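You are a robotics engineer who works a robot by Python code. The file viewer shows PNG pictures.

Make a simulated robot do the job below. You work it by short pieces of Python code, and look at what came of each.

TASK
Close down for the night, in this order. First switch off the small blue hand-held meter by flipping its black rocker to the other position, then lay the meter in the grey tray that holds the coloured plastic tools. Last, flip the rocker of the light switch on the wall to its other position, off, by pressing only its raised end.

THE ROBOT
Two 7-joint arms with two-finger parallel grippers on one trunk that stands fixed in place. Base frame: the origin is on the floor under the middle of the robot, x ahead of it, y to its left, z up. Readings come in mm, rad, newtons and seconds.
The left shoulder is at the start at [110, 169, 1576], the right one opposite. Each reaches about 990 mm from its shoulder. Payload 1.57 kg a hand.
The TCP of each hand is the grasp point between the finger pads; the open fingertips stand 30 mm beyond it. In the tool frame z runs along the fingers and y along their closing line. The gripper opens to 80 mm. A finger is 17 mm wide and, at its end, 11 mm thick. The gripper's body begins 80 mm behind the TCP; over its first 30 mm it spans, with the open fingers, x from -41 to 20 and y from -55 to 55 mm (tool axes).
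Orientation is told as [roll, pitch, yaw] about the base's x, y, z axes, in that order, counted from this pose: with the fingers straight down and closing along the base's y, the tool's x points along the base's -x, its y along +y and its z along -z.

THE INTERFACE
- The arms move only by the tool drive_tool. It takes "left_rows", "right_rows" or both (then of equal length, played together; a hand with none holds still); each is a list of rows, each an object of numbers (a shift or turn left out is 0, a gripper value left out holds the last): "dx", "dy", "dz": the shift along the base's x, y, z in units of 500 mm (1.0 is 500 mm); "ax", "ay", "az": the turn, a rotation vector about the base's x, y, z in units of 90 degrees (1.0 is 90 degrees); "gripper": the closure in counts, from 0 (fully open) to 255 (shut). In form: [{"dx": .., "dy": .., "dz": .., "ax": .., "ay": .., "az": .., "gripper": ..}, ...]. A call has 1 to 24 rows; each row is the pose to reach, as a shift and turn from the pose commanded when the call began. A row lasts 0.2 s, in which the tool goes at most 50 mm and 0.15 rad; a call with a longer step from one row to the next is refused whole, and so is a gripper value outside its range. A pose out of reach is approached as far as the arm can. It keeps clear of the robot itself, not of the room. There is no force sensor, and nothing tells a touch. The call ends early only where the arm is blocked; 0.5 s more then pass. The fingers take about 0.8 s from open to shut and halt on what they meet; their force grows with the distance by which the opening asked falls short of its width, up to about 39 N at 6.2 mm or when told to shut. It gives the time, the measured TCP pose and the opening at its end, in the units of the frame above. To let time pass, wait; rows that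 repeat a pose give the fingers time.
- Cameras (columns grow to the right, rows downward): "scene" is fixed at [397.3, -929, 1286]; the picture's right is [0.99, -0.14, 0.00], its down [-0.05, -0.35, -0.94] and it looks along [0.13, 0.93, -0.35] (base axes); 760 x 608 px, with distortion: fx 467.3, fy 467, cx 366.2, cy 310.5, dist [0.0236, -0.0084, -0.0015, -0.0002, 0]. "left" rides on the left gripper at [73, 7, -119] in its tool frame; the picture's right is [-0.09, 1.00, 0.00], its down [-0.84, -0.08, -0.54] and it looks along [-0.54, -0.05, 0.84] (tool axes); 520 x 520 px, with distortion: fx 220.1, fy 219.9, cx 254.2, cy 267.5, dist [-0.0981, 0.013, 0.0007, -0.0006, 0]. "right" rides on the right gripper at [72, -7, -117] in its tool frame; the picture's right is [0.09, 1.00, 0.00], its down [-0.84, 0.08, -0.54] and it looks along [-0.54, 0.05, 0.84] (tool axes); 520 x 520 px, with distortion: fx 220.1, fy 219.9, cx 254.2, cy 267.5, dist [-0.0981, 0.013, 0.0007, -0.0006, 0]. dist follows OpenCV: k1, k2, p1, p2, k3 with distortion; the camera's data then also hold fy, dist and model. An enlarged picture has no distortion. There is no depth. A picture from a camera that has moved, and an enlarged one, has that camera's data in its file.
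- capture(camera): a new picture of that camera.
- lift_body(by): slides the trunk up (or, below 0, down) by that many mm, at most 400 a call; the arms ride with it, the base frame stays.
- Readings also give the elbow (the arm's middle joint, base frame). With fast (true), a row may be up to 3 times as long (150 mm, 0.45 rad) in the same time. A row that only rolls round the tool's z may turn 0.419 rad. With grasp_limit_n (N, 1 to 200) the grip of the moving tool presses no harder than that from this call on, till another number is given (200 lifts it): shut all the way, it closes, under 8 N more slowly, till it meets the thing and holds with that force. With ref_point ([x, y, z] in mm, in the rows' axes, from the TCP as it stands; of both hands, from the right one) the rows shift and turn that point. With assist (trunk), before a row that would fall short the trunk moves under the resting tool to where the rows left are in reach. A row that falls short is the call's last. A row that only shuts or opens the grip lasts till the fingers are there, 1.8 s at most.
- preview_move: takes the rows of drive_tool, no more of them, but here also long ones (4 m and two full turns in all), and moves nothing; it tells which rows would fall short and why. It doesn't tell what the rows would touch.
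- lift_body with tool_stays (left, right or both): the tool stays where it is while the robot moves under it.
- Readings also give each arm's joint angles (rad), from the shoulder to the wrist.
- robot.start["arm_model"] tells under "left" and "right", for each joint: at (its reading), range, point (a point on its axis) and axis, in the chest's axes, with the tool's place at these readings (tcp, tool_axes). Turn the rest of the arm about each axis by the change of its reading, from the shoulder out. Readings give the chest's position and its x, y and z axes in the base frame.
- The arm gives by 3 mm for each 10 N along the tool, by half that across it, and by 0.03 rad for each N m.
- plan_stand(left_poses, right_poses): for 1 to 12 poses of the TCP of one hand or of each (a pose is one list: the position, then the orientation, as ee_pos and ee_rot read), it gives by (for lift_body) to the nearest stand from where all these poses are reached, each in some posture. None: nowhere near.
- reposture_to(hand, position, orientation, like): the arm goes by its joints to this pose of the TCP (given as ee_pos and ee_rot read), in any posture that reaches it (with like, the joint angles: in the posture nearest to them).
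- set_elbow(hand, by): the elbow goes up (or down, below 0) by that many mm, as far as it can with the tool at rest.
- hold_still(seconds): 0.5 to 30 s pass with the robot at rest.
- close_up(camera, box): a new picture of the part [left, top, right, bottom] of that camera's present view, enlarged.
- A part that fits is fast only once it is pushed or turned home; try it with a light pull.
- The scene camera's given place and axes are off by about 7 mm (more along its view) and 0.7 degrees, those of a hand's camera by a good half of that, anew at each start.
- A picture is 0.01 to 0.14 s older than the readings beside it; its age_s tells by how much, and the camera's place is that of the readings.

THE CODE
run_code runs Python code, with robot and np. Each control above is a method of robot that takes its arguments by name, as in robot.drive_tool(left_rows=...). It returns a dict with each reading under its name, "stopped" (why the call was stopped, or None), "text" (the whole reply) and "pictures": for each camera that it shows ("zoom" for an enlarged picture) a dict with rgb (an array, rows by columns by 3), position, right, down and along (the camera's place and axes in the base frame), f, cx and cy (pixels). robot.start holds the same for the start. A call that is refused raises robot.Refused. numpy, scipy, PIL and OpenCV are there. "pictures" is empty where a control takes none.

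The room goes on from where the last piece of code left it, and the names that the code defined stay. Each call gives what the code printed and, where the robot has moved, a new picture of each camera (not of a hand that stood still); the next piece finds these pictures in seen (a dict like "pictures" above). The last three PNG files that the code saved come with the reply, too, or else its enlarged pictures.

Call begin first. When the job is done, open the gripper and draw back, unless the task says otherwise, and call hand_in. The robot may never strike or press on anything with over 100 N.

Request:
begin()

```text
The code runs in /workdir/runs/start0.
t: 0.0
left_ee_pos: [654.4, 168.8, 1294.3]
left_ee_rot: [0.001, 0.001, 0.002]
left_opening: 80.1
left_joint angles: [0.878, 0.642, -0.55, 0.07, 0.346, -0.665, 0.344]
left_elbow: [467.6, 232.0, 1525.1]
right_ee_pos: [660.2, -265.7, 1325.6]
right_ee_rot: [0.001, -0.001, -0.001]
right_opening: 80.0
right_joint angles: [0.909, 0.644, -0.454, 0.077, 0.326, -0.693, 0.129]
right_elbow: [462.9, -291.0, 1540.8]
trunk travel left (down, up): [-890.0, 0.0]
chest position: [5.2, -0.3, 1490.6]
chest axes: [[1.0, -0.0002, -0.0034], [0.0002, 1.0, 0.0002], [0.0034, -0.0002, 1.0]]
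at 0 s; pictures: scene, right, left
```

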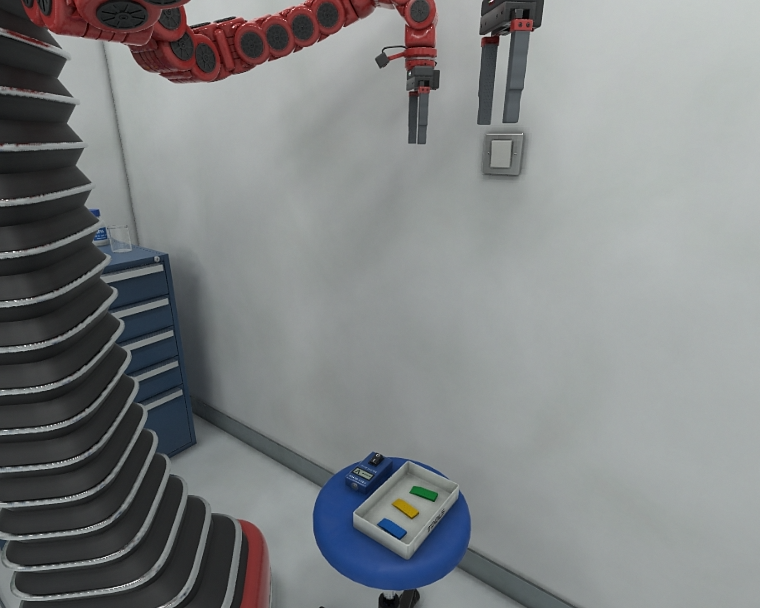

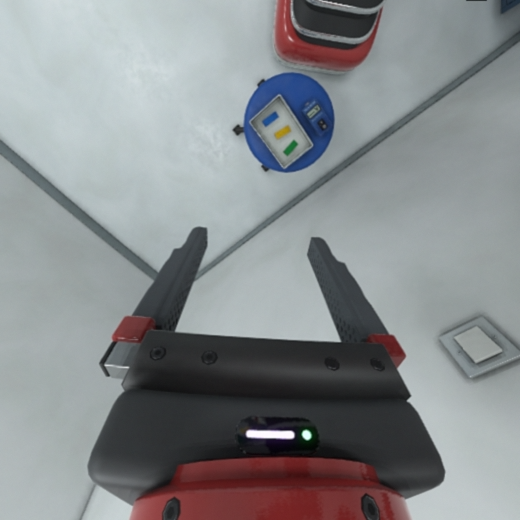

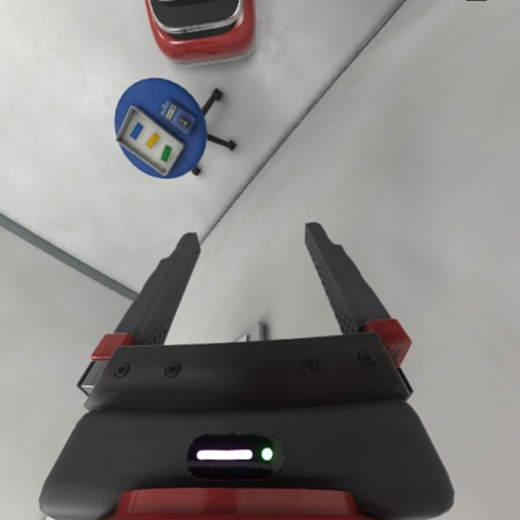

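```python
import json
print(robot.start.keys())
for k,v in robot.start['pictures'].items():
    print(k,{a:b for a,b in v.items() if a!='rgb'})
print(robot.start['arm_model'])
r=robot.close_up(camera='scene',box=[320,430,480,570])
r=robot.close_up(camera='scene',box=[460,110,550,200])
r=robot.close_up(camera='right',box=[235,65,345,175])
```

```text
dict_keys(['stopped', 'text', 't', 'left_ee_pos', 'left_ee_rot', 'left_opening', 'left_joint angles', 'left_elbow', 'right_ee_pos', 'right_ee_rot', 'right_opening', 'right_joint angles', 'right_elbow', 'trunk travel left (down, up)', 'chest position', 'chest axes', 'pictures', 'arm_model'])
scene {'position': array([ 397.3, -929. , 1286. ]), 'right': array([ 0.9902, -0.14  ,  0.    ]), 'down': array([-0.049 , -0.3468, -0.9367]), 'along': array([ 0.1311,  0.9274, -0.3502]), 'f': 467.3, 'cx': 366.2, 'cy': 310.5, 'fy': 467.0, 'dist': array([ 0.0236, -0.0084, -0.0015, -0.0002,  0.    ]), 'model': 'radial', 'age_s': 0.051}
right {'position': array([ 587.9, -274.4, 1442.6]), 'right': array([-0.0911,  0.9958,  0.0014]), 'down': array([0.8361, 0.0757, 0.5433]), 'along': array([ 0.5409,  0.0507, -0.8395]), 'f': 220.1, 'cx': 254.2, 'cy': 267.5, 'fy': 219.9, 'dist': array([-0.0981,  0.013 ,  0.0007, -0.0006,  0.    ]), 'model': 'radial', 'age_s': 0.024}
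left {'position': array([ 581.8,  175.4, 1413.2]), 'right': array([ 0.0903,  0.9959, -0.003 ]), 'down': array([ 0.8376, -0.0743,  0.5412]), 'along': array([ 0.5388, -0.0513, -0.8408]), 'f': 220.1, 'cx': 254.2, 'cy': 267.5, 'fy': 219.9, 'dist': array([-0.0981,  0.013 ,  0.0007, -0.0006,  0.    ]), 'model': 'radial', 'age_s': 0.026}
{'left': {'at': [0.87825, 0.64193, -0.54978, 0.07016, 0.34627, -0.66427, 0.34383], 'range': [[-2.46091, 2.46091], [-0.41888, 0.64577], [-0.62832, 0.62832], [-0.29671, 0.64577], [-2.86234, 2.86234], [-0.68068, 0.68068], [-3.00197, 3.00197]], 'point': [[104.7, 169.7, 85.9], [162.5, 238.7, -61.4], [249.3, 296.5, -24.0], [462.4, 235.0, 35.4], [511.8, 217.4, 59.2], [645.0, 170.0, 23.2], [645.3, 169.9, -36.8]], 'axis': [[-0.0034, 0.0002, 1.0], [2.309, -1.9154, 0.0082], [-0.45, -0.5345, 1.874], [-0.7319, -3.7318, -1.2401], [-0.8572, 0.3058, -0.4144], [-1.0065, -2.8261, -0.0035], [-0.0053, 0.0006, 1.0]], 'slides': [False, False, False, False, False, False, False], 'tcp': [646.1, 169.8, -191.8], 'tool_axes': [[-1.0, -0.0017, -0.0053], [-0.0017, 1.0, -0.0007], [0.0053, -0.0006, -1.0]]}, 'right': {'at': [0.90897, 0.64455, -0.45344, 0.07662, 0.3262, -0.69272, 0.12968], 'range': [[-2.46091, 2.46091], [-0.41888, 0.64577], [-0.62832, 0.62832], [-0.29671, 0.64577], [-2.86234, 2.86234], [-0.68068, 0.68068], [-3.00197, 3.00197]], 'point': [[104.7, -169.0, 86.0], [160.4, -240.0, -60.9], [243.0, -305.1, -21.8], [459.4, -291.1, 53.4], [509.1, -284.6, 81.8], [649.2, -266.4, 54.5], [649.7, -266.4, -5.5]], 'axis': [[0.0034, -0.0002, -1.0], [-2.3667, -1.8436, -0.0076], [0.4424, -0.5602, -1.8683], [-0.1387, -3.8381, 1.118], [0.8626, 0.1125, 0.4932], [0.3867, -2.975, 0.0022], [0.0086, 0.0004, -1.0]], 'slides': [False, False, False, False, False, False, False], 'tcp': [651.0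, -266.3, -160.5], 'tool_axes': [[-1.0, 0.0003, -0.0086], [0.0003, 1.0, 0.0004], [0.0086, 0.0004, -1.0]]}}
at 0 s; pictures: 002_zoom.png, 003_zoom.png, 004_zoom.png
```

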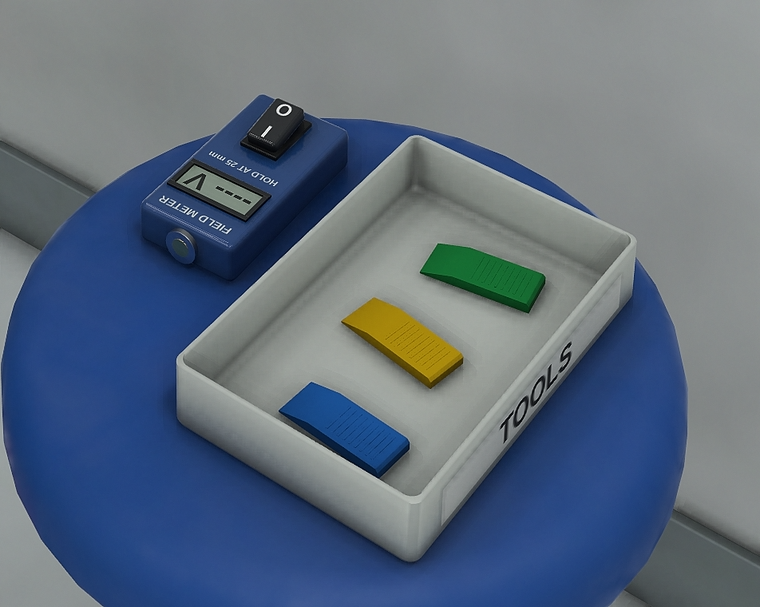

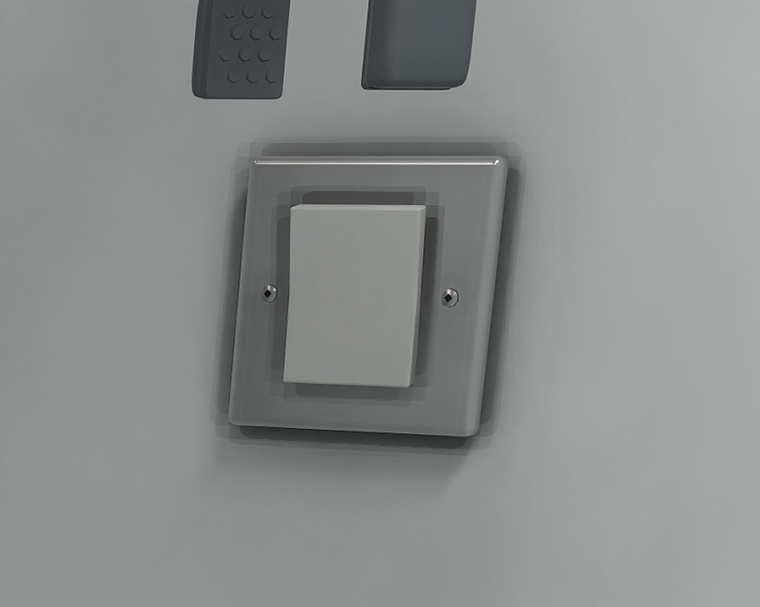

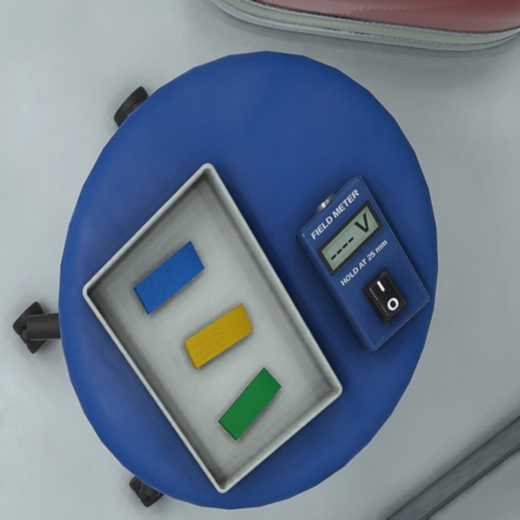

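```python
import cv2
from PIL import Image, ImageDraw
from scipy.spatial.transform import Rotation as Rot
np.set_printoptions(precision=3,suppress=True,linewidth=160)
def ray(p,u,v):
    K=np.array([[p['f'],0,p['cx']],[0,p.get('fy',p['f']),p['cy']],[0,0,1.]])
    d=p.get('dist',None)
    if d is None: d=np.zeros(5)
    x=cv2.undistortPointsIter(np.array([[[u,v]]],float),K,np.array(d,float),None,None,(cv2.TERM_CRITERIA_COUNT|cv2.TERM_CRITERIA_EPS,100,1e-9))[0,0]
    w=x[0]*p['right']+x[1]*p['down']+p['along']
    return np.array(p['position'],float),w/np.linalg.norm(w)
def proj(p,X):
    K=np.array([[p['f'],0,p['cx']],[0,p.get('fy',p['f']),p['cy']],[0,0,1.]])
    d=p.get('dist',None)
    if d is None: d=np.zeros(5)
    X=np.atleast_2d(np.array(X,float))-p['position']
    c=np.stack([X@p['right'],X@p['down'],X@p['along']],1)
    return cv2.projectPoints(c,np.zeros(3),np.zeros(3),K,np.array(d,float))[0][:,0]
def tri(*obs):
    A=np.zeros((3,3));b=np.zeros(3);R=[]
    for p,u,v in obs:
        o,d=ray(p,u,v);M=np.eye(3)-np.outer(d,d);A+=M;b+=M@o;R.append((o,M))
    X=np.linalg.solve(A,b)
    return X,np.array([np.linalg.norm(M@(X-o)) for o,M in R])
def onz(p,u,v,z):
    o,d=ray(p,u,v);return o+d*(z-o[2])/d[2]
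def onplane(p,u,v,P,n):
    o,d=ray(p,u,v);return o+d*((np.array(P)-o)@n)/(d@n)
def zoom(cam,box):
    return robot.close_up(camera=cam,box=[int(round(b)) for b in box])['pictures']['zoom']
S0=robot.start['pictures']
zs=zoom('scene',[320,430,480,570]); zr=zoom('right',[235,65,345,175]); zl=zoom('left',[105,70,215,180])
print({a:b for a,b in zs.items() if a!='rgb'})
for n,a,b in [('trayN',(415,136),(342,390)),('trayE',(636,238),(222,491)),('trayS',(417,502),(83,291)),('trayW',(177,358),(208,164)),('O',(284,110),(393,304)),('I',(266,132),(381,286))]:
    print(n,*tri((zs,*a),(zr,*b)))
print('switch',tri((S0['scene'],501,154),(S0['right'],478,344)))
for u,v in [(200,277),(300,197),(400,125),(500,50)]:
    print(onz(S0['right'],u,v,0))
for u,v in [(200,243),(300,122),(400,5)]:
    print(onz(S0['left'],u,v,0))
```

```text
{'position': array([ 397.3, -929. , 1286. ]), 'right': array([ 0.99, -0.14,  0.  ]), 'down': array([-0.049, -0.347, -0.937]), 'along': array([ 0.131,  0.927, -0.35 ]), 'f': 2036.5, 'cx': 232.8, 'cy': -520.7, 'age_s': 0.051}
trayN [613.971 -63.686 583.959] [2.94 2.94]
trayE [ 703.603 -153.69   583.294] [4.222 4.222]
trayS [ 563.701 -291.382  580.267] [2.319 2.319]
trayW [ 473.718 -201.761  584.358] [0.659 0.659]
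O [549.134 -37.367 587.386] [1.941 1.941]
I [537.737 -49.344 583.661] [1.716 1.716]
switch (array([ 841.311,  120.066, 1243.551]), array([7.431, 7.431]))
[1647.86  -614.825    0.   ]
[941.917  61.431   0.   ]
[445.079 575.489   0.   ]
[   7.632 1002.864   -0.   ]
[1244.437 -279.397    0.   ]
[552.77 429.29   0.  ]
[ 59.364 920.037   0.   ]
at 0 s; pictures: 005_zoom.png, 006_zoom.png, 007_zoom.png
```

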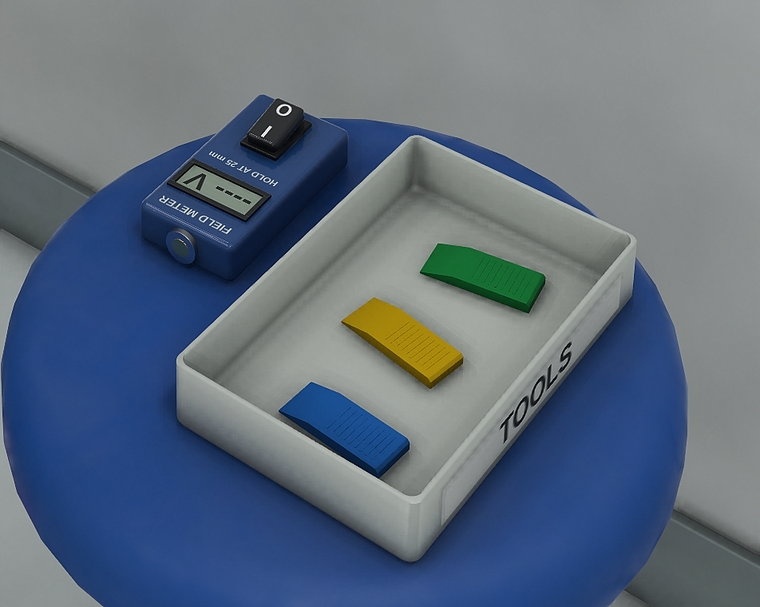

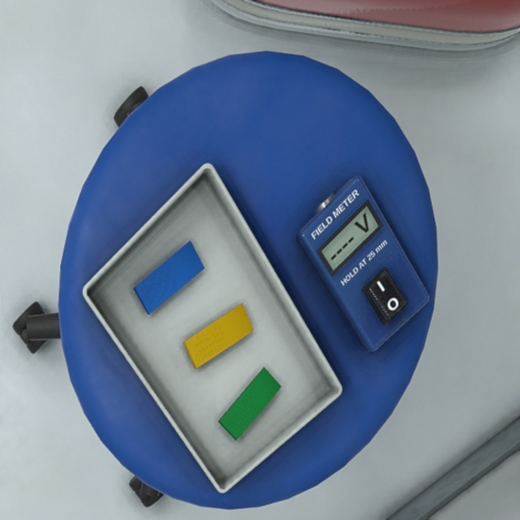

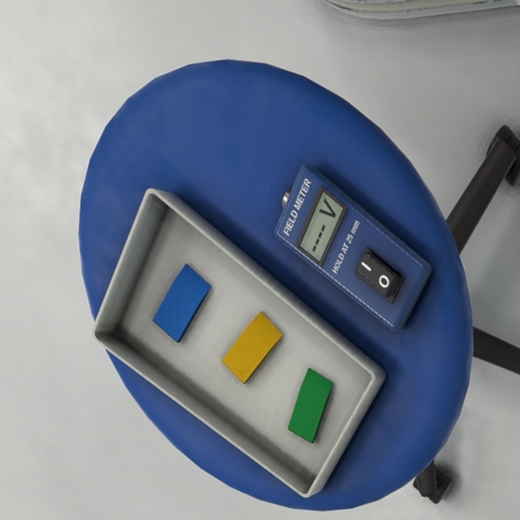

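```python
R0=np.diag([-1.,1,-1])
def Rm(rpy): return Rot.from_euler('xyz',rpy).as_matrix()@R0
def rpy_of(R): return Rot.from_matrix(R@R0.T).as_euler('xyz')
last=dict(robot.start)
def upd(r):
    for k,v in r.items():
        if k!='pictures': last[k]=v
    return r
def show(r,h=None):
    for hh in ([h] if h else ['left','right']):
        print(hh,'pos',r[hh+'_ee_pos'],'rot',r[hh+'_ee_rot'],'open',r[hh+'_opening'],'q',r[hh+'_joint angles'],'elb',r[hh+'_elbow'])
    print('t',r['t'],'stopped',r['stopped'],'chest',r.get('chest position'))
def mkrows(h,pos=None,R=None,step=35,astep=0.11,grip=None,nmin=1):
    p0=np.array(last[h+'_ee_pos'],float);Rc=Rm(last[h+'_ee_rot'])
    d=np.zeros(3) if pos is None else np.array(pos,float)-p0
    w=np.zeros(3) if R is None else Rot.from_matrix(R@Rc.T).as_rotvec()
    n=int(max(nmin,np.ceil(np.linalg.norm(d)/step),np.ceil(np.linalg.norm(w)/astep)))
    rows=[]
    for i in range(1,n+1):
        s=i/n
        row=dict(zip(['dx','dy','dz','ax','ay','az'],[float(x) for x in list(d*s/500)+list(w*s/(np.pi/2))]))
        if grip is not None: row['gripper']=grip
        rows.append(row)
    return rows
def move(h,pos=None,R=None,step=35,astep=0.11,grip=None,quiet=False,**kw):
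    rows=mkrows(h,pos,R,step,astep,grip)
    while len(rows)>24:
        r=upd(robot.drive_tool(**{h+'_rows':rows[:24]},**kw))
        if r['stopped']:
            show(r,h);print(r['text']);return r
        rows=mkrows(h,pos,R,step,astep,grip)
    r=upd(robot.drive_tool(**{h+'_rows':rows},**kw))
    if not quiet: show(r,h)
    if r['stopped']: print(r['text'])
    return r
def rel(h,d,step=35,**kw):
    d=np.array(d,float);n=int(max(1,np.ceil(np.linalg.norm(d)/step)))
    rows=[dict(dx=float(d[0]*i/n/500),dy=float(d[1]*i/n/500),dz=float(d[2]*i/n/500)) for i in range(1,n+1)]
    r=upd(robot.drive_tool(**{h+'_rows':rows},**kw));show(r,h)
    if r['stopped']: print(r['text'])
    return r
def grip(h,c,n=1,**kw):
    r=upd(robot.drive_tool(**{h+'_rows':[{'gripper':c}]*n},**kw));show(r,h);return r
def cap(c): return robot.capture(camera=c)['pictures'][c]
y=np.pi/4
print(robot.plan_stand(right_poses=[[520,-65,560,0,0,y],[520,-65,720,0,0,y],[590,-170,560,0,0,y],[590,-170,720,0,0,y]])['text'])
print(robot.plan_stand(left_poses=[[520,-65,560,0,0,y],[520,-65,720,0,0,y],[590,-170,560,0,0,y],[590,-170,720,0,0,y]])['text'])
print(robot.preview_move(left_rows=mkrows('left',[540,200,1270]))['text'])
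print(robot.preview_move(right_rows=mkrows('right',[560,-130,1200],Rm([0,0,y])))['text'])
```

```text
by: -300.0
by: None
left hand would fall short: row 1, 2, 3, 4 (row 1: joint 3, 6 at its end (1 is at the shoulder); short by 4.0 mm and 0.0 rad; no clear posture reaches the last pose from here; it does with the tool turned by [0.367, 0.367, 0.0] rad about the base axes; with assist the robot looks for a place from which the rows are in reach)
right hand would fall short: row 3, 4, 5, 6, 7, 8 (row 3: joint 3, 6 at its end (1 is at the shoulder); short by 13.0 mm and 0.052 rad; no clear posture reaches the last pose from here; it does with the tool turned by [-0.367, -0.367, 0.0] rad about the base axes; with assist the robot looks for a place from which the rows are in reach)
at 0 s; pictures: scene
```

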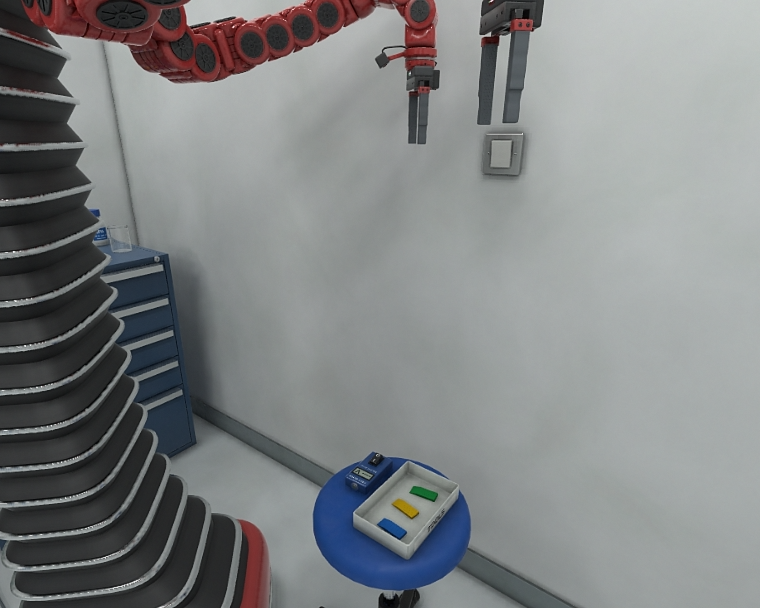

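```python
from scipy.optimize import least_squares
AM=robot.start['arm_model']
def fk(h,q,pts=False):
    m=AM[h];R=np.eye(3);t=np.zeros(3);P=[]
    for i in range(7):
        a=np.array(m['axis'][i]);p=np.array(m['point'][i])
        P.append(R@p+t)
        Ri=Rot.from_rotvec(a*(q[i]-m['at'][i])).as_matrix()
        t=R@(p-Ri@p)+t;R=R@Ri
    X=R@np.array(m['tcp'])+t;RR=R@np.array(m['tool_axes']).T
    return (X,RR,np.array(P)) if pts else (X,RR)
def ik(h,pos,R,chestz,q0=None,n=8,marg=0.0):
    rg=np.array(AM[h]['range']);lo=rg[:,0]+marg;hi=rg[:,1]-marg
    tgt=np.array(pos,float)-np.array([5.2,-0.3,chestz]);mid=(lo+hi)/2;half=(hi-lo)/2
    def f(q):
        X,RR=fk(h,q)
        return np.r_[X-tgt,300*Rot.from_matrix(RR@R.T).as_rotvec(),1.0*((q-mid)/half)**3]
    out=[];rs=np.random.RandomState(0)
    for k in range(n):
        s=np.clip(np.array(q0 if q0 is not None else AM[h]['at']),lo+1e-3,hi-1e-3) if k==0 else rs.uniform(lo,hi)
        o=least_squares(f,s,bounds=(lo,hi),max_nfev=60)
        out.append((np.linalg.norm(o.fun[:6]),o.cost,o.x))
    out.sort(key=lambda a:a[1]);return out[0]
for cz in [1190,1100,1000,900,800]:
    for p in [[520,-65,560],[520,-65,720],[590,-170,570]]:
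        e,c,q=ik('right',p,Rm([0,0,y]),cz,n=1)
        print(cz,p,round(e,1),q,fk('right',q,True)[2][3]+[5,0,cz])
```

```text
1190 [520, -65, 560] 0.0 [ 0.333  0.267 -0.353 -0.036 -0.615 -0.299 -0.152] [ 461.766 -107.395  952.307]
1190 [520, -65, 720] 0.0 [ 0.275  0.484 -0.418 -0.219 -0.148 -0.208 -0.107] [ 503.165  -78.162 1125.196]
1190 [590, -170, 570] 0.0 [ 0.373  0.275 -0.219  0.07  -0.316 -0.392 -0.701] [ 471.867 -179.641  935.381]
1100 [520, -65, 560] 0.0 [ 0.418  0.374 -0.48  -0.148 -0.526 -0.261  0.096] [ 486.89  -104.684  959.268]
1100 [520, -65, 720] 0.0 [ 0.306  0.6   -0.442 -0.261  0.279 -0.232 -0.437] [ 486.595  -76.787 1123.1  ]
1100 [590, -170, 570] 0.0 [ 0.593  0.378 -0.404 -0.066 -0.364 -0.343 -0.425] [ 501.074 -203.183  951.234]
1000 [520, -65, 560] 0.0 [ 0.295  0.521 -0.436 -0.232 -0.005 -0.213 -0.203] [499.236 -78.292 964.802]
1000 [520, -65, 720] 57.4 [ 0.652  0.646 -0.628 -0.079  0.395 -0.494 -0.276] [ 454.214 -127.426 1029.067]
1000 [590, -170, 570] 0.0 [ 0.516  0.517 -0.384 -0.161 -0.017 -0.305 -0.524] [ 517.106 -189.168  960.96 ]
900 [520, -65, 560] 0.0 [ 0.253  0.646 -0.391 -0.288  0.392 -0.243 -0.591] [479.381 -72.657 961.898]
900 [520, -65, 720] 78.2 [ 0.78   0.646 -0.628  0.075  0.484 -0.681 -0.135] [ 456.705 -171.776  929.085]
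900 [590, -170, 570] 0.0 [ 0.487  0.631 -0.362 -0.207  0.251 -0.335 -0.713] [ 499.411 -176.272  953.547]
800 [520, -65, 560] 70.4 [ 0.716  0.646 -0.628  0.008  0.418 -0.614 -0.2  ] [ 456.166 -149.498  829.079]
800 [520, -65, 720] 133.6 [ 0.891  0.646 -0.628  0.125  0.629 -0.681 -0.097] [ 454.27  -210.131  829.084]
800 [590, -170, 570] 26.8 [ 0.975  0.646 -0.628  0.041  0.39  -0.628 -0.419] [ 449.584 -238.986  829.074]
at 0 s; pictures: none, as the robot has not moved
```

```python
rows=mkrows('left',[560,170,1100])
t=robot.preview_move(left_rows=rows)['text'];print(t)
rows=mkrows('right',[560,-200,1130])
t=robot.preview_move(right_rows=rows)['text'];print(t)
for p in [[560,170,1100],[560,170,1150],[540,200,1100],[600,170,1200]]:
    print(p,ik('left',p,Rm([0,0,0]),1490.6,n=1))
```

```text
left hand would fall short: row 2, 3, 4, 5, 6, 7 (row 2: joint 3, 6 at its end (1 is at the shoulder); short by 21.0 mm and 0.0 rad; no clear posture reaches the last pose from here; it does with the tool turned by [-0.262, 0.0, 0.0] rad about the base axes; with assist the robot looks for a place from which the rows are in reach)
right hand would fall short: row 3, 4, 5, 6, 7 (row 3: joint 3, 6 at its end (1 is at the shoulder); short by 30.0 mm and 0.0 rad; no clear posture reaches the last pose from here; it does with the tool turned by [-0.262, 0.0, 0.0] rad about the base axes; with assist the robot looks for a place from which the rows are in reach)
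[560, 170, 1100] (np.float64(0.00874085410369151), np.float64(0.4882722282068645), array([ 0.555,  0.584, -0.422, -0.23 ,  0.194, -0.261,  0.141]))
[560, 170, 1150] (np.float64(9.902174030042024), np.float64(50.09888751264973), array([ 0.854,  0.646, -0.628, -0.154,  0.396, -0.373,  0.196]))
[540, 200, 1100] (np.float64(0.010425531377314962), np.float64(0.6066726976530548), array([ 0.636,  0.591, -0.437, -0.255,  0.243, -0.233,  0.041]))
[600, 170, 1200] (np.float64(10.935851816621781), np.float64(60.884358249162595), array([ 0.922,  0.646, -0.628, -0.053,  0.358, -0.502,  0.281]))
at 0 s; pictures: scene
```

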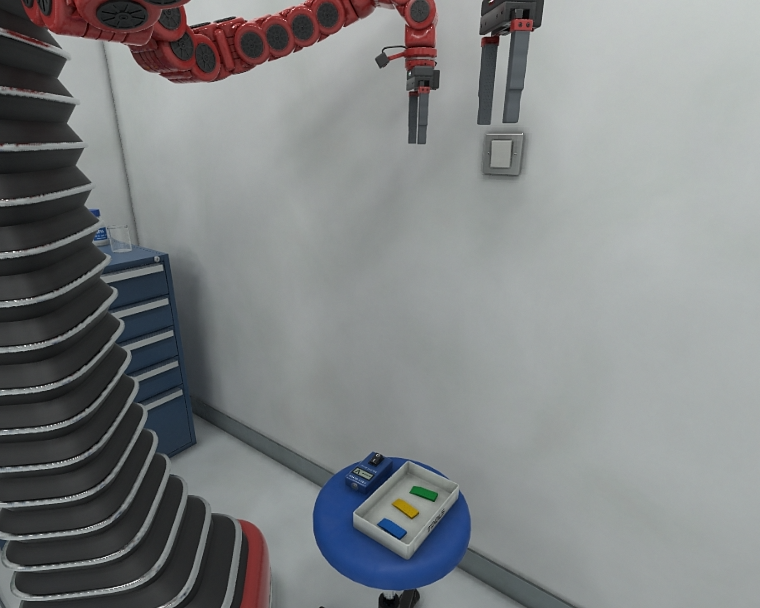

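```python
def pathrows(h,way,step=35,astep=0.11):
    p0=np.array(last[h+'_ee_pos'],float);Rc=Rm(last[h+'_ee_rot'])
    rows=[];pa,Ra=p0,Rc
    for p,R in way:
        p=np.array(p,float);R=Ra if R is None else R
        w=Rot.from_matrix(R@Ra.T).as_rotvec()
        n=int(max(1,np.ceil(np.linalg.norm(p-pa)/step),np.ceil(np.linalg.norm(w)/astep)))
        for i in range(1,n+1):
            s=i/n;pp=pa+(p-pa)*s;RR=Rot.from_rotvec(w*s).as_matrix()@Ra
            ww=Rot.from_matrix(RR@Rc.T).as_rotvec()
            rows.append(dict(zip(['dx','dy','dz','ax','ay','az'],[float(x) for x in list((pp-p0)/500)+list(ww/(np.pi/2))])))
        pa,Ra=p,R
    return rows
rl=pathrows('left',[([650,165,1200],None),([625,160,1120],None),([560,180,1060],None)])
print(robot.preview_move(left_rows=rl)['text'])
rr=pathrows('right',[([660,-265,1200],None),([630,-230,1100],None),([570,-150,1080],Rm([0,0,y]))])
print(robot.preview_move(right_rows=rr)['text'])
```

```text
left hand would fall short: row 4, 5, 6, 7, 8, 9 (row 4: joint 3, 6 at its end (1 is at the shoulder); short by 6.0 mm and 0.0 rad; another posture of the arm reaches the last pose; with assist the robot looks for a place from which the rows are in reach)
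right hand would fall short: row 9, 10, 11, 12, 13, 14, 15, 16 (row 9: joint 2, 3 at its end (1 is at the shoulder); short by 14.0 mm and 0.105 rad; another posture of the arm reaches the last pose; with assist the robot looks for a place from which the rows are in reach)
at 0 s; pictures: scene
```

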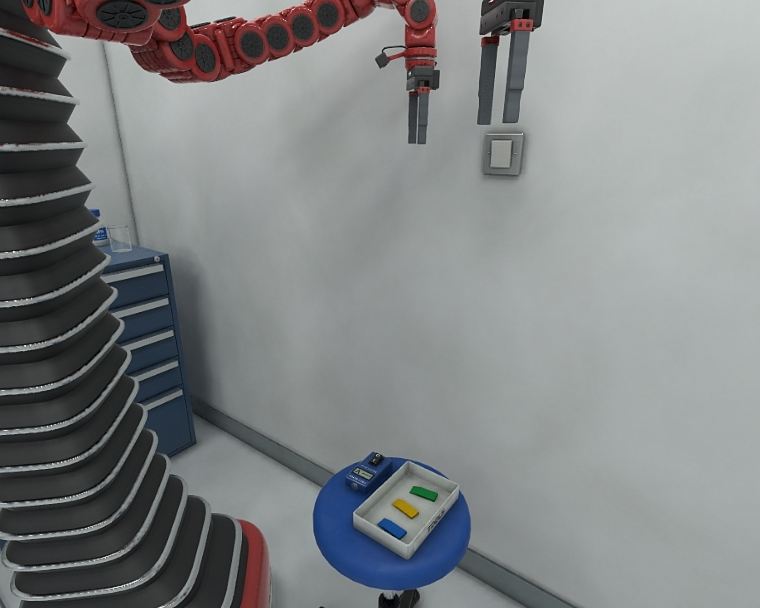

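```python
nw=np.array([1,1,0])/np.sqrt(2);WALL=965/np.sqrt(2)
def jpath(h,q1,n=8):
    q0=np.array(last[h+'_joint angles']);c=np.array(last['chest position'])
    for s in np.linspace(0,1,n):
        X,RR,P=fk(h,q0+(q1-q0)*s,True);X=X+c;P=P+c
        print(round(s,2),X.round(0),rpy_of(RR).round(2),'wall tcp',round(WALL-X@nw),'joints',(WALL-P[2:]@nw).round(0))
e,c,qL=ik('left',[560,180,1060],Rm([0,0,0]),1490.6,n=1);print(e,qL);jpath('left',qL)
e,c,qR=ik('right',[560,-130,1080],Rm([0,0,y]),1490.6,n=1);print(e,qR);jpath('right',qR)
```

```text
0.006248991211759291 [ 0.575  0.534 -0.418 -0.211  0.035 -0.25   0.235]
0.0 [ 651.  170. 1299.] [ 0. -0.  0.] wall tcp 102 joints [293. 186. 163. 103. 103.]
0.14 [ 659.  170. 1262.] [-0.03 -0.01  0.04] wall tcp 96 joints [292. 184. 157.  94.  95.]
0.29 [ 660.  172. 1223.] [-0.04 -0.02  0.07] wall tcp 94 joints [292. 182. 153.  92.  92.]
0.43 [ 653.  174. 1185.] [-0.04 -0.02  0.09] wall tcp 97 joints [292. 181. 150.  95.  96.]
0.57 [ 639.  177. 1148.] [-0.03 -0.02  0.09] wall tcp 105 joints [293. 181. 150. 104. 105.]
0.71 [ 619.  179. 1114.] [-0.02 -0.02  0.07] wall tcp 118 joints [294. 182. 153. 119. 119.]
0.86 [ 592.  180. 1084.] [-0.01 -0.01  0.04] wall tcp 137 joints [296. 183. 158. 137. 137.]
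1.0 [ 560.  180. 1060.] [-0.  0.  0.] wall tcp 159 joints [299. 185. 165. 159. 159.]
0.0065305594636872735 [ 0.453  0.551 -0.419 -0.209  0.088 -0.265 -0.464]
0.0 [ 656. -266. 1330.] [ 0.   -0.01  0.  ] wall tcp 407 joints [723. 560. 520. 408. 408.]
0.14 [ 665. -243. 1288.] [ 0.03 -0.02  0.08] wall tcp 384 joints [710. 540. 497. 390. 388.]
0.29 [ 665. -220. 1246.] [ 0.04 -0.02  0.17] wall tcp 368 joints [698. 520. 475. 376. 374.]
0.43 [ 657. -198. 1205.] [ 0.04 -0.02  0.27] wall tcp 358 joints [685. 500. 454. 366. 364.]
0.57 [ 642. -178. 1167.] [ 0.03 -0.02  0.38] wall tcp 354 joints [672. 481. 435. 361. 359.]
0.71 [ 620. -160. 1133.] [ 0.02 -0.02  0.5 ] wall tcp 357 joints [660. 462. 417. 362. 360.]
0.86 [ 592. -144. 1104.] [ 0.01 -0.01  0.64] wall tcp 365 joints [647. 444. 402. 367. 367.]
1.0 [ 560. -130. 1080.] [0.   0.   0.79] wall tcp 378 joints [635. 426. 390. 378. 378.]
at 0 s; pictures: none, as the robot has not moved
```

```python
rl=mkrows('left',[660,90,1294])
t=robot.preview_move(left_rows=rl)['text'];print(t)
if 'short' not in t:
    move('left',[660,90,1294])
    jpath('left',qL)
```

```text
every row is in reach
left pos [658.9, 89.6, 1294.5] rot [0.001, 0.001, 0.002] open 80.1 q [0.641, 0.651, -0.49, 0.059, 0.349, -0.668, 0.459] elb [479.0, 175.4, 1523.9]
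t 2.1 stopped None chest [4.7, -0.9, 1476.4]
0.0 [ 654.   85. 1300.] [-0. -0.  0.] wall tcp 160 joints [303. 223. 206. 160. 160.]
0.14 [ 662.   97. 1259.] [-0.03 -0.01  0.04] wall tcp 146 joints [302. 216. 194. 142. 143.]
0.29 [ 662.  111. 1217.] [-0.04 -0.01  0.07] wall tcp 135 joints [301. 209. 184. 131. 132.]
0.43 [ 655.  127. 1176.] [-0.04 -0.01  0.09] wall tcp 129 joints [300. 204. 176. 126. 127.]
0.57 [ 640.  142. 1137.] [-0.03 -0.01  0.09] wall tcp 129 joints [299. 198. 170. 127. 128.]
0.71 [ 619.  157. 1102.] [-0.02 -0.01  0.07] wall tcp 134 joints [299. 194. 166. 134. 134.]
0.86 [ 592.  169. 1071.] [-0.   -0.01  0.04] wall tcp 144 joints [299. 190. 165. 145. 145.]
1.0 [ 560.  179. 1046.] [-0.  0.  0.] wall tcp 160 joints [300. 186. 165. 160. 160.]
at 2 s; pictures: scene, left
```

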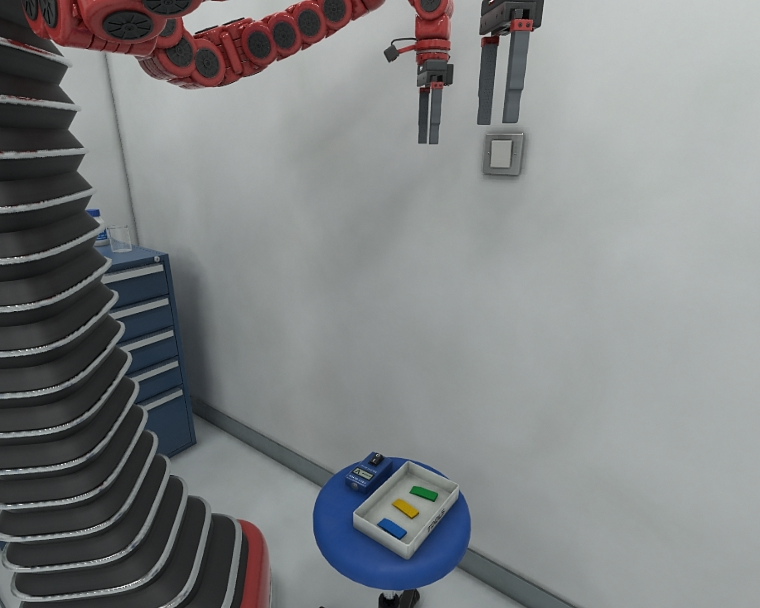

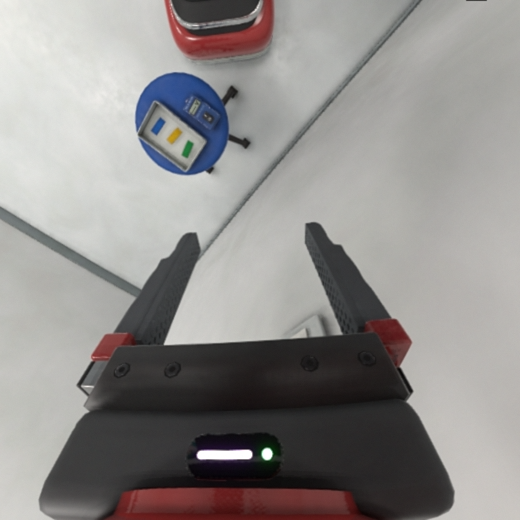

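```python
r=upd(robot.reposture_to(hand='left',position=[560,180,1050],orientation=[0,0,0],like=[float(a) for a in qL]));show(r)
r=upd(robot.reposture_to(hand='right',position=[560,-130,1070],orientation=[0,0,y],like=[float(a) for a in qR]));show(r)
```

```text
left pos [558.8, 180.0, 1050.7] rot [0.003, 0.001, 0.002] open 80.1 q [0.449, 0.166, -0.576, 0.398, -1.166, -0.693, -0.473] elb [387.8, 94.5, 1267.8]
right pos [659.7, -265.8, 1326.1] rot [0.003, -0.001, -0.001] open 80.0 q [0.88, 0.658, -0.431, 0.072, 0.351, -0.698, 0.124] elb [463.7, -290.1, 1539.9]
t 6.5 stopped None chest [4.4, -0.5, 1475.6]
Traceback (most recent call last):
  File "code9", line 3, in <module>
    r=upd(robot.reposture_to(hand='right',position=[560,-130,1070],orientation=[0,0,y],like=[float(a) for a in qR]));show(r)
          ~~~~~~~~~~~~~~~~~~^^^^^^^^^^^^^^^^^^^^^^^^^^^^^^^^^^^^^^^^^^^^^^^^^^^^^^^^^^^^^^^^^^^^^^^^^^^^^^^^^^^^^^^
Refused: it found no way there; nothing moved
at 7 s; pictures: scene, left
```

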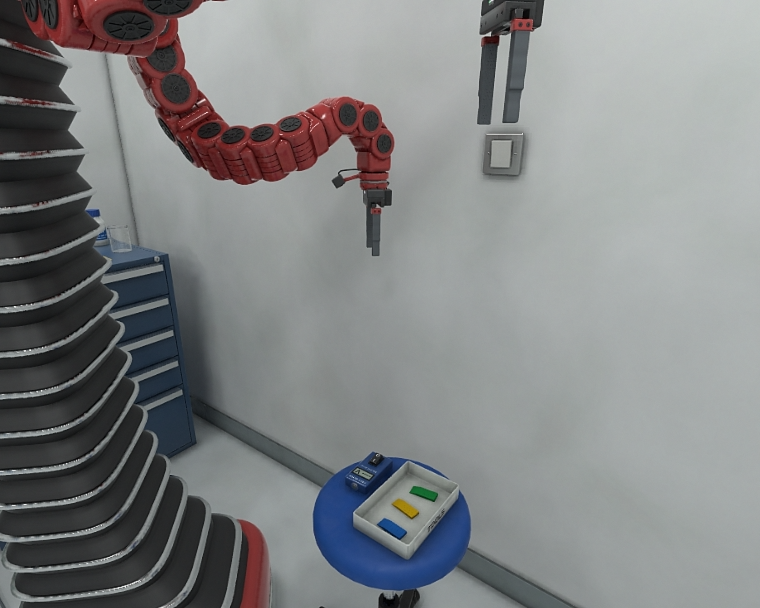

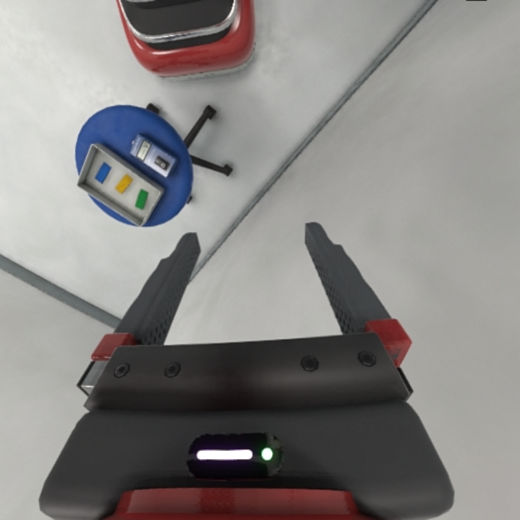

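```python
X,RR,P=fk('left',np.array(last['left_joint angles']),True);print(X+last['chest position'],rpy_of(RR),P+last['chest position'])
for way in [
 [([660,-265,1100],None),([640,-230,1000],None),([570,-150,980],Rm([0,0,y]))],
 [([680,-265,1200],None),([660,-230,1050],None),([600,-160,1000],Rm([0,0,y]))],
 [([680,-265,1200],None),([660,-230,1050],None),([560,-130,900],Rm([0,0,y]))],
 ]:
    rr=pathrows('right',way,step=45)
    print(len(rr),robot.preview_move(right_rows=rr)['text'])
```

```text
[ 572.538  132.334 1040.041] [ 0.001 -0.    -0.   ] [[ 109.1    169.2   1561.5  ]
 [ 190.431  208.09  1414.286]
 [ 249.704  203.175 1320.817]
 [ 399.561   43.709 1251.277]
 [ 444.378   66.528 1279.334]
 [ 572.435  132.075 1255.043]
 [ 572.494  132.108 1195.042]]
17 every row is in reach
15 every row is in reach
15 every row is in reach
at 7 s; pictures: scene
```

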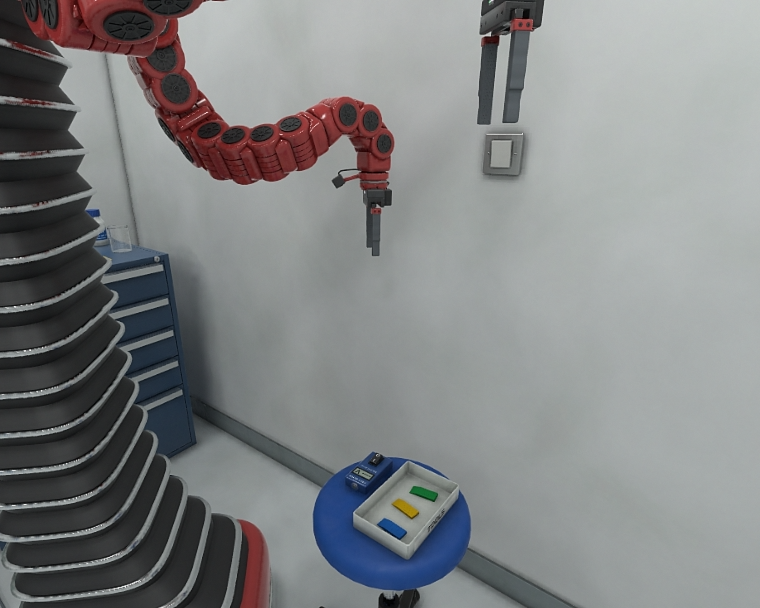

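```python
def go(h,way,step=35,astep=0.11,check=True,**kw):
    rr=pathrows(h,way,step,astep)
    assert len(rr)<=24,len(rr)
    if check:
        t=robot.preview_move(**{h+'_rows':rr})['text']
        if 'every row is in reach' not in t:
            print('NOT MOVED',t);return None
    r=upd(robot.drive_tool(**{h+'_rows':rr},**kw));show(r,h)
    if r['stopped']: print(r['text'])
    return r
r=go('right',[([660,-265,1100],None),([640,-230,1000],None),([570,-150,980],Rm([0,0,y]))])
if r is not None and not r['stopped']:
    r=upd(robot.lift_body(by=-240));show(r)
```

```text
right pos [572.5, -150.7, 976.5] rot [0.002, 0.0, 0.784] open 80.0 q [0.663, 0.658, -0.653, -0.284, 0.674, -0.218, -0.726] elb [463.4, -155.4, 1393.0]
t 11.3 stopped None chest [3.4, -0.9, 1475.0]
left pos [559.0, 181.2, 810.7] rot [0.003, 0.001, 0.002] open 80.1 q [0.464, 0.164, -0.586, 0.394, -1.176, -0.688, -0.469] elb [384.6, 90.7, 1031.0]
right pos [570.6, -150.6, 738.0] rot [0.002, 0.0, 0.784] open 80.0 q [0.63, 0.651, -0.625, -0.291, 0.646, -0.209, -0.733] elb [466.3, -153.8, 1155.8]
t 14.6 stopped None chest [4.1, 0.3, 1239.6]
at 15 s; pictures: scene, right, left
```

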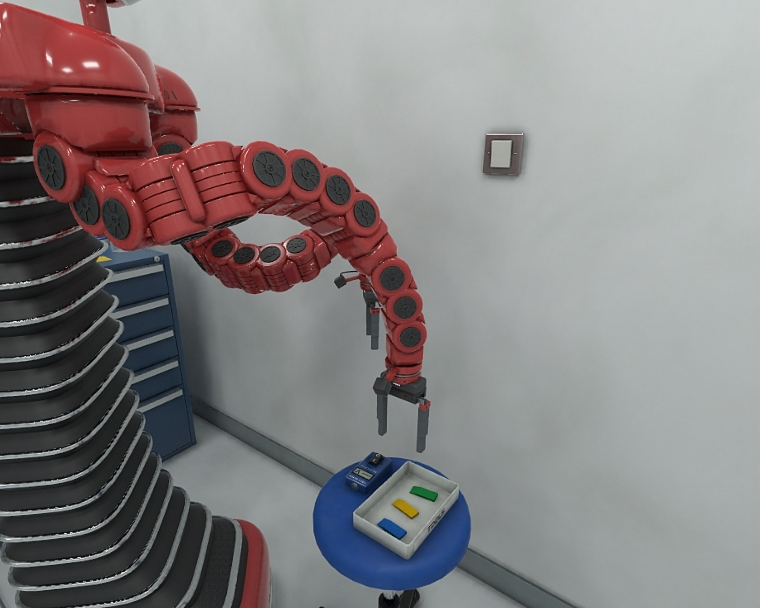

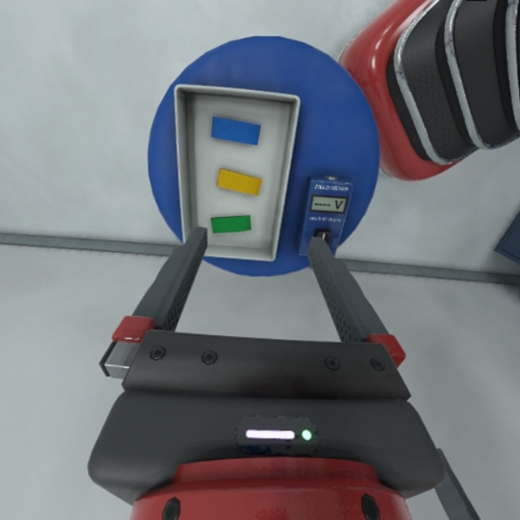

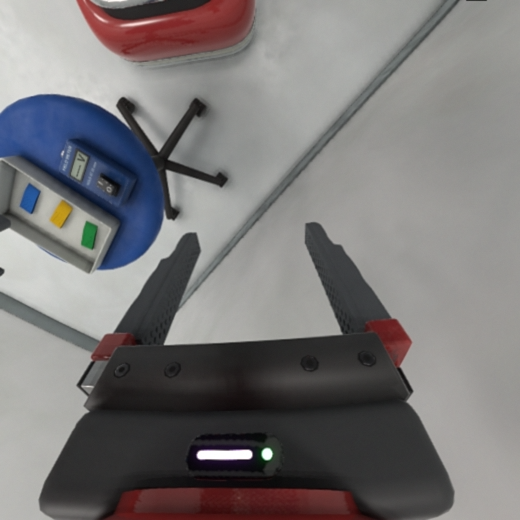

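```python
A=seen['right'];AL=seen['left']
zA=zoom('right',[165,70,365,270]); zAL=zoom('left',[50,125,145,220])
zs2=zoom('scene',[338,444,402,496])
for way in [[([560,-90,680],None),([540,-50,660],None),([520,-65,560],None)],[([590,-170,560],None)]]:
    print(robot.preview_move(right_rows=pathrows('right',way))['text'])
```

```text
every row is in reach
every row is in reach
at 15 s; pictures: scene, 033_zoom.png, 034_zoom.png, 035_zoom.png
```

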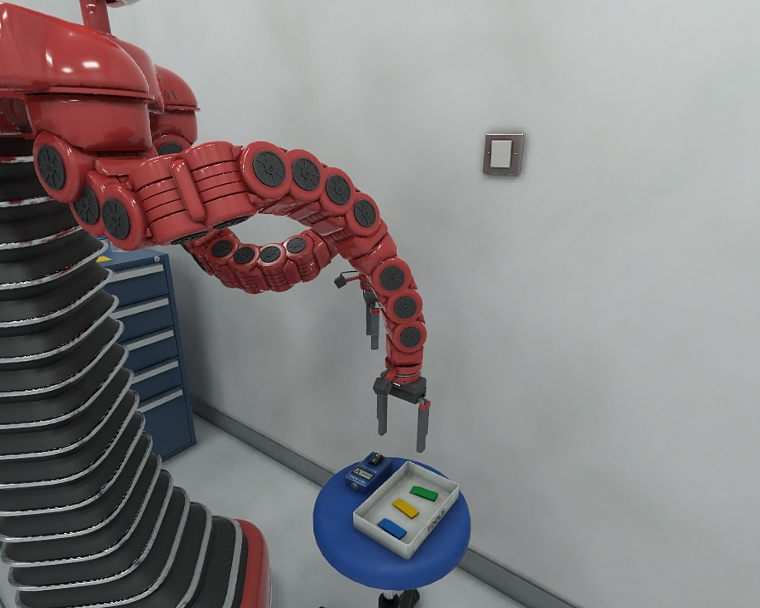

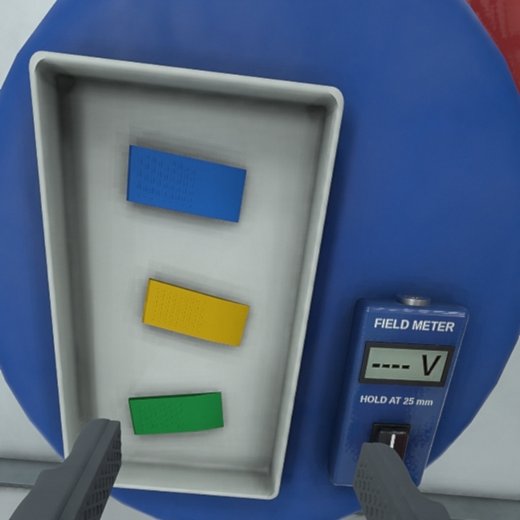

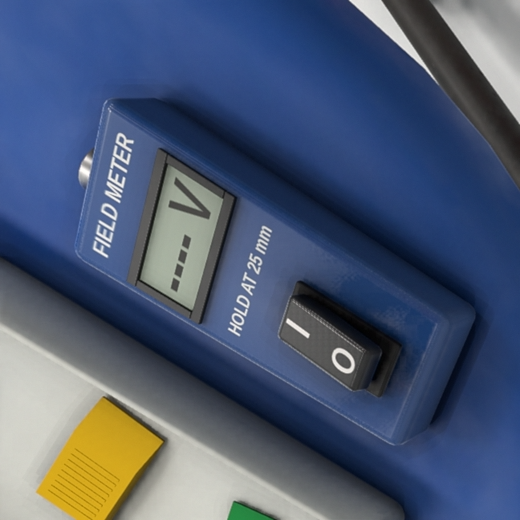

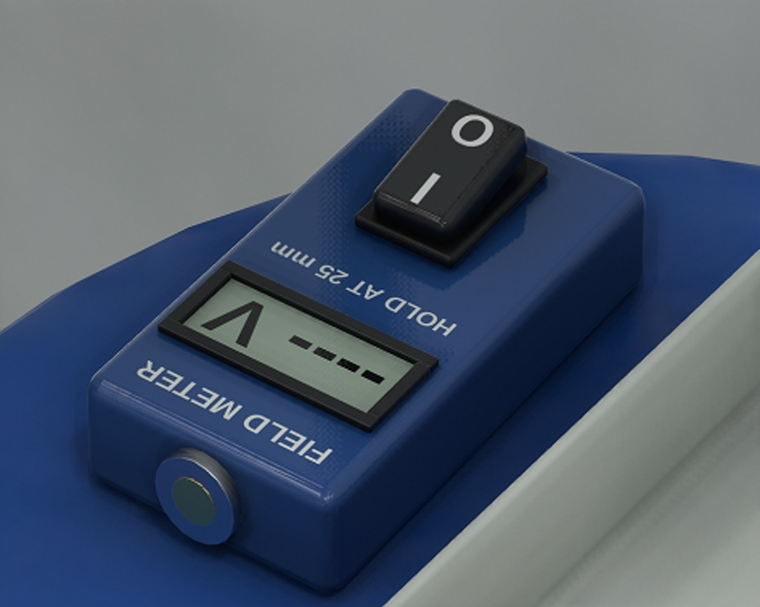

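```python
U=np.array([1,1,0])/np.sqrt(2);V=np.array([-1,1,0])/np.sqrt(2);Z=np.array([0,0,1.])
def uv(X): X=np.array(X,float);return np.array([X@U,X@V,X[2]])
def xyz(u,v,z): return u*U+v*V+z*Z
def zoomat(cam,X,half,pic=None):
    p=pic or cap(cam);c=proj(p,X)[0];H,W=p['rgb'].shape[:2]
    hw=half*W/H
    l=min(max(c[0]-hw,0),W-2*hw);t=min(max(c[1]-half,0),H-2*half)
    return zoom(cam,[l,t,l+2*hw,t+2*half])
Ry=Rm([0,0,y])
r=go('right',[([570,-90,700],None),([570,-20,660],Ry)])
zB=zoomat('right',[520,-65,575],75)
r=go('right',[([560,-110,660],Ry)])
zC=zoomat('right',[520,-65,575],75)
```

```text
right pos [568.4, -18.7, 662.4] rot [0.0, 0.001, 0.787] open 80.0 q [0.328, 0.503, -0.45, -0.197, -0.075, -0.246, -0.157] elb [470.6, -87.3, 1066.8]
t 17.0 stopped None chest [3.1, -0.6, 1229.6]
right pos [561.6, -110.5, 659.1] rot [0.002, -0.001, 0.787] open 80.0 q [0.607, 0.531, -0.545, -0.236, 0.033, -0.211, -0.33] elb [465.0, -155.0, 1078.8]
t 18.2 stopped None chest [3.8, -0.4, 1225.9]
at 18 s; pictures: scene, right, 042_zoom.png, 046_zoom.png
```

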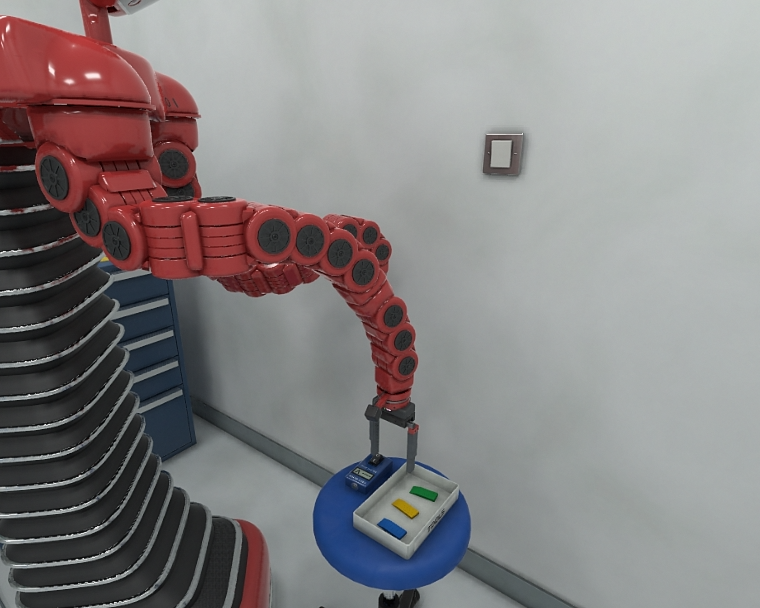

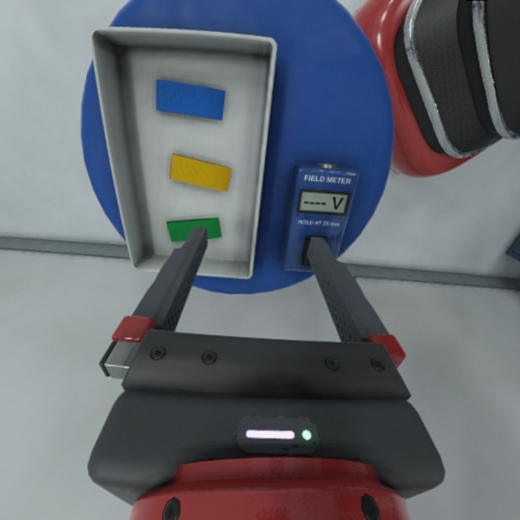

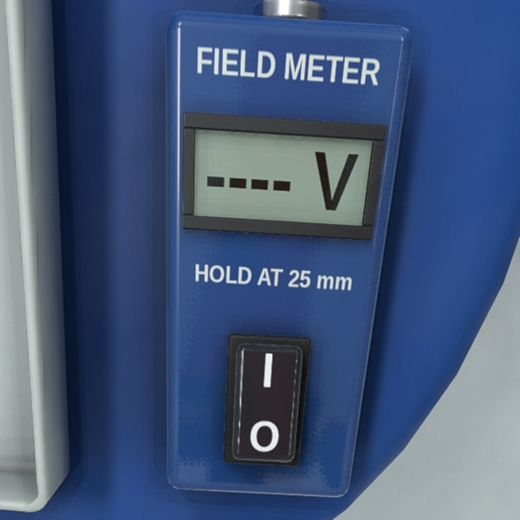

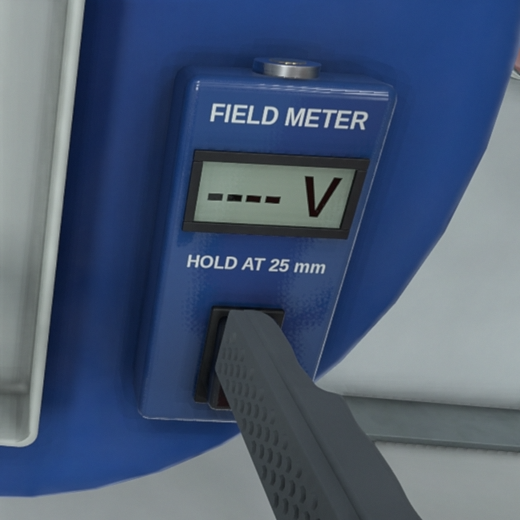

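```python
C=seen['right']
zCt=zoom('right',[70,15,330,275])
r=go('right',[([650,-20,660],Ry)])
D=cap('right')
zD=zoomat('right',[520,-65,575],75,D)
for n,b,c in [('dispTL',(185,112),(193,149)),('dispTR',(388,125),(369,158)),('dispBR',(371,241),(347,239)),('dispBL',(182,228),(182,231)),('bezTL',(229,334),(212,307)),('bezTR',(311,338),(284,310))]:
    X,e=tri((zB,*b),(zC,*c));print(n,X,uv(X),e)
for n,b,a,s in [('O',(264,437),(343,361),(473,130)),('I',(267,370),(297,328),(425,189))]:
    X,e=tri((zB,*b),(zAL,*a));print(n,X,uv(X),e)
    X,e=tri((zB,*b),(zs2,*s));print(n,X,uv(X),e)
```

```text
right pos [647.8, -20.4, 660.5] rot [0.0, -0.004, 0.786] open 80.0 q [-0.202, 0.396, -0.044, 0.009, -0.035, -0.407, -0.489] elb [481.3, -69.9, 1004.5]
t 19.9 stopped None chest [2.9, 0.1, 1226.0]
dispTL [ 512.201 -103.155  572.343] [ 289.239 -435.122  572.343] [0.63 0.63]
dispTR [476.251 -70.098 572.958] [ 287.193 -386.327  572.958] [0.467 0.467]
dispBR [491.999 -53.292 573.728] [ 310.212 -385.579  573.728] [0.179 0.179]
dispBL [527.696 -86.536 574.297] [ 311.947 -434.328  574.297] [0.288 0.288]
bezTL [533.974 -60.463 574.248] [ 334.822 -420.33   574.248] [0.344 0.344]
bezTR [517.31  -45.239 574.172] [ 333.805 -397.782  574.172] [0.418 0.418]
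O [538.218 -38.132 599.366] [ 353.614 -407.541  599.366] [2.219 2.219]
O [546.612 -35.631 585.618] [ 361.319 -411.708  585.618] [4.711 4.711]
I [527.512 -49.903 596.942] [ 337.721 -408.294  596.942] [2.605 2.605]
I [535.174 -48.396 582.936] [ 344.204 -412.647  582.936] [4.436 4.436]
at 20 s; pictures: scene, right, 048_zoom.png, 052_zoom.png
```

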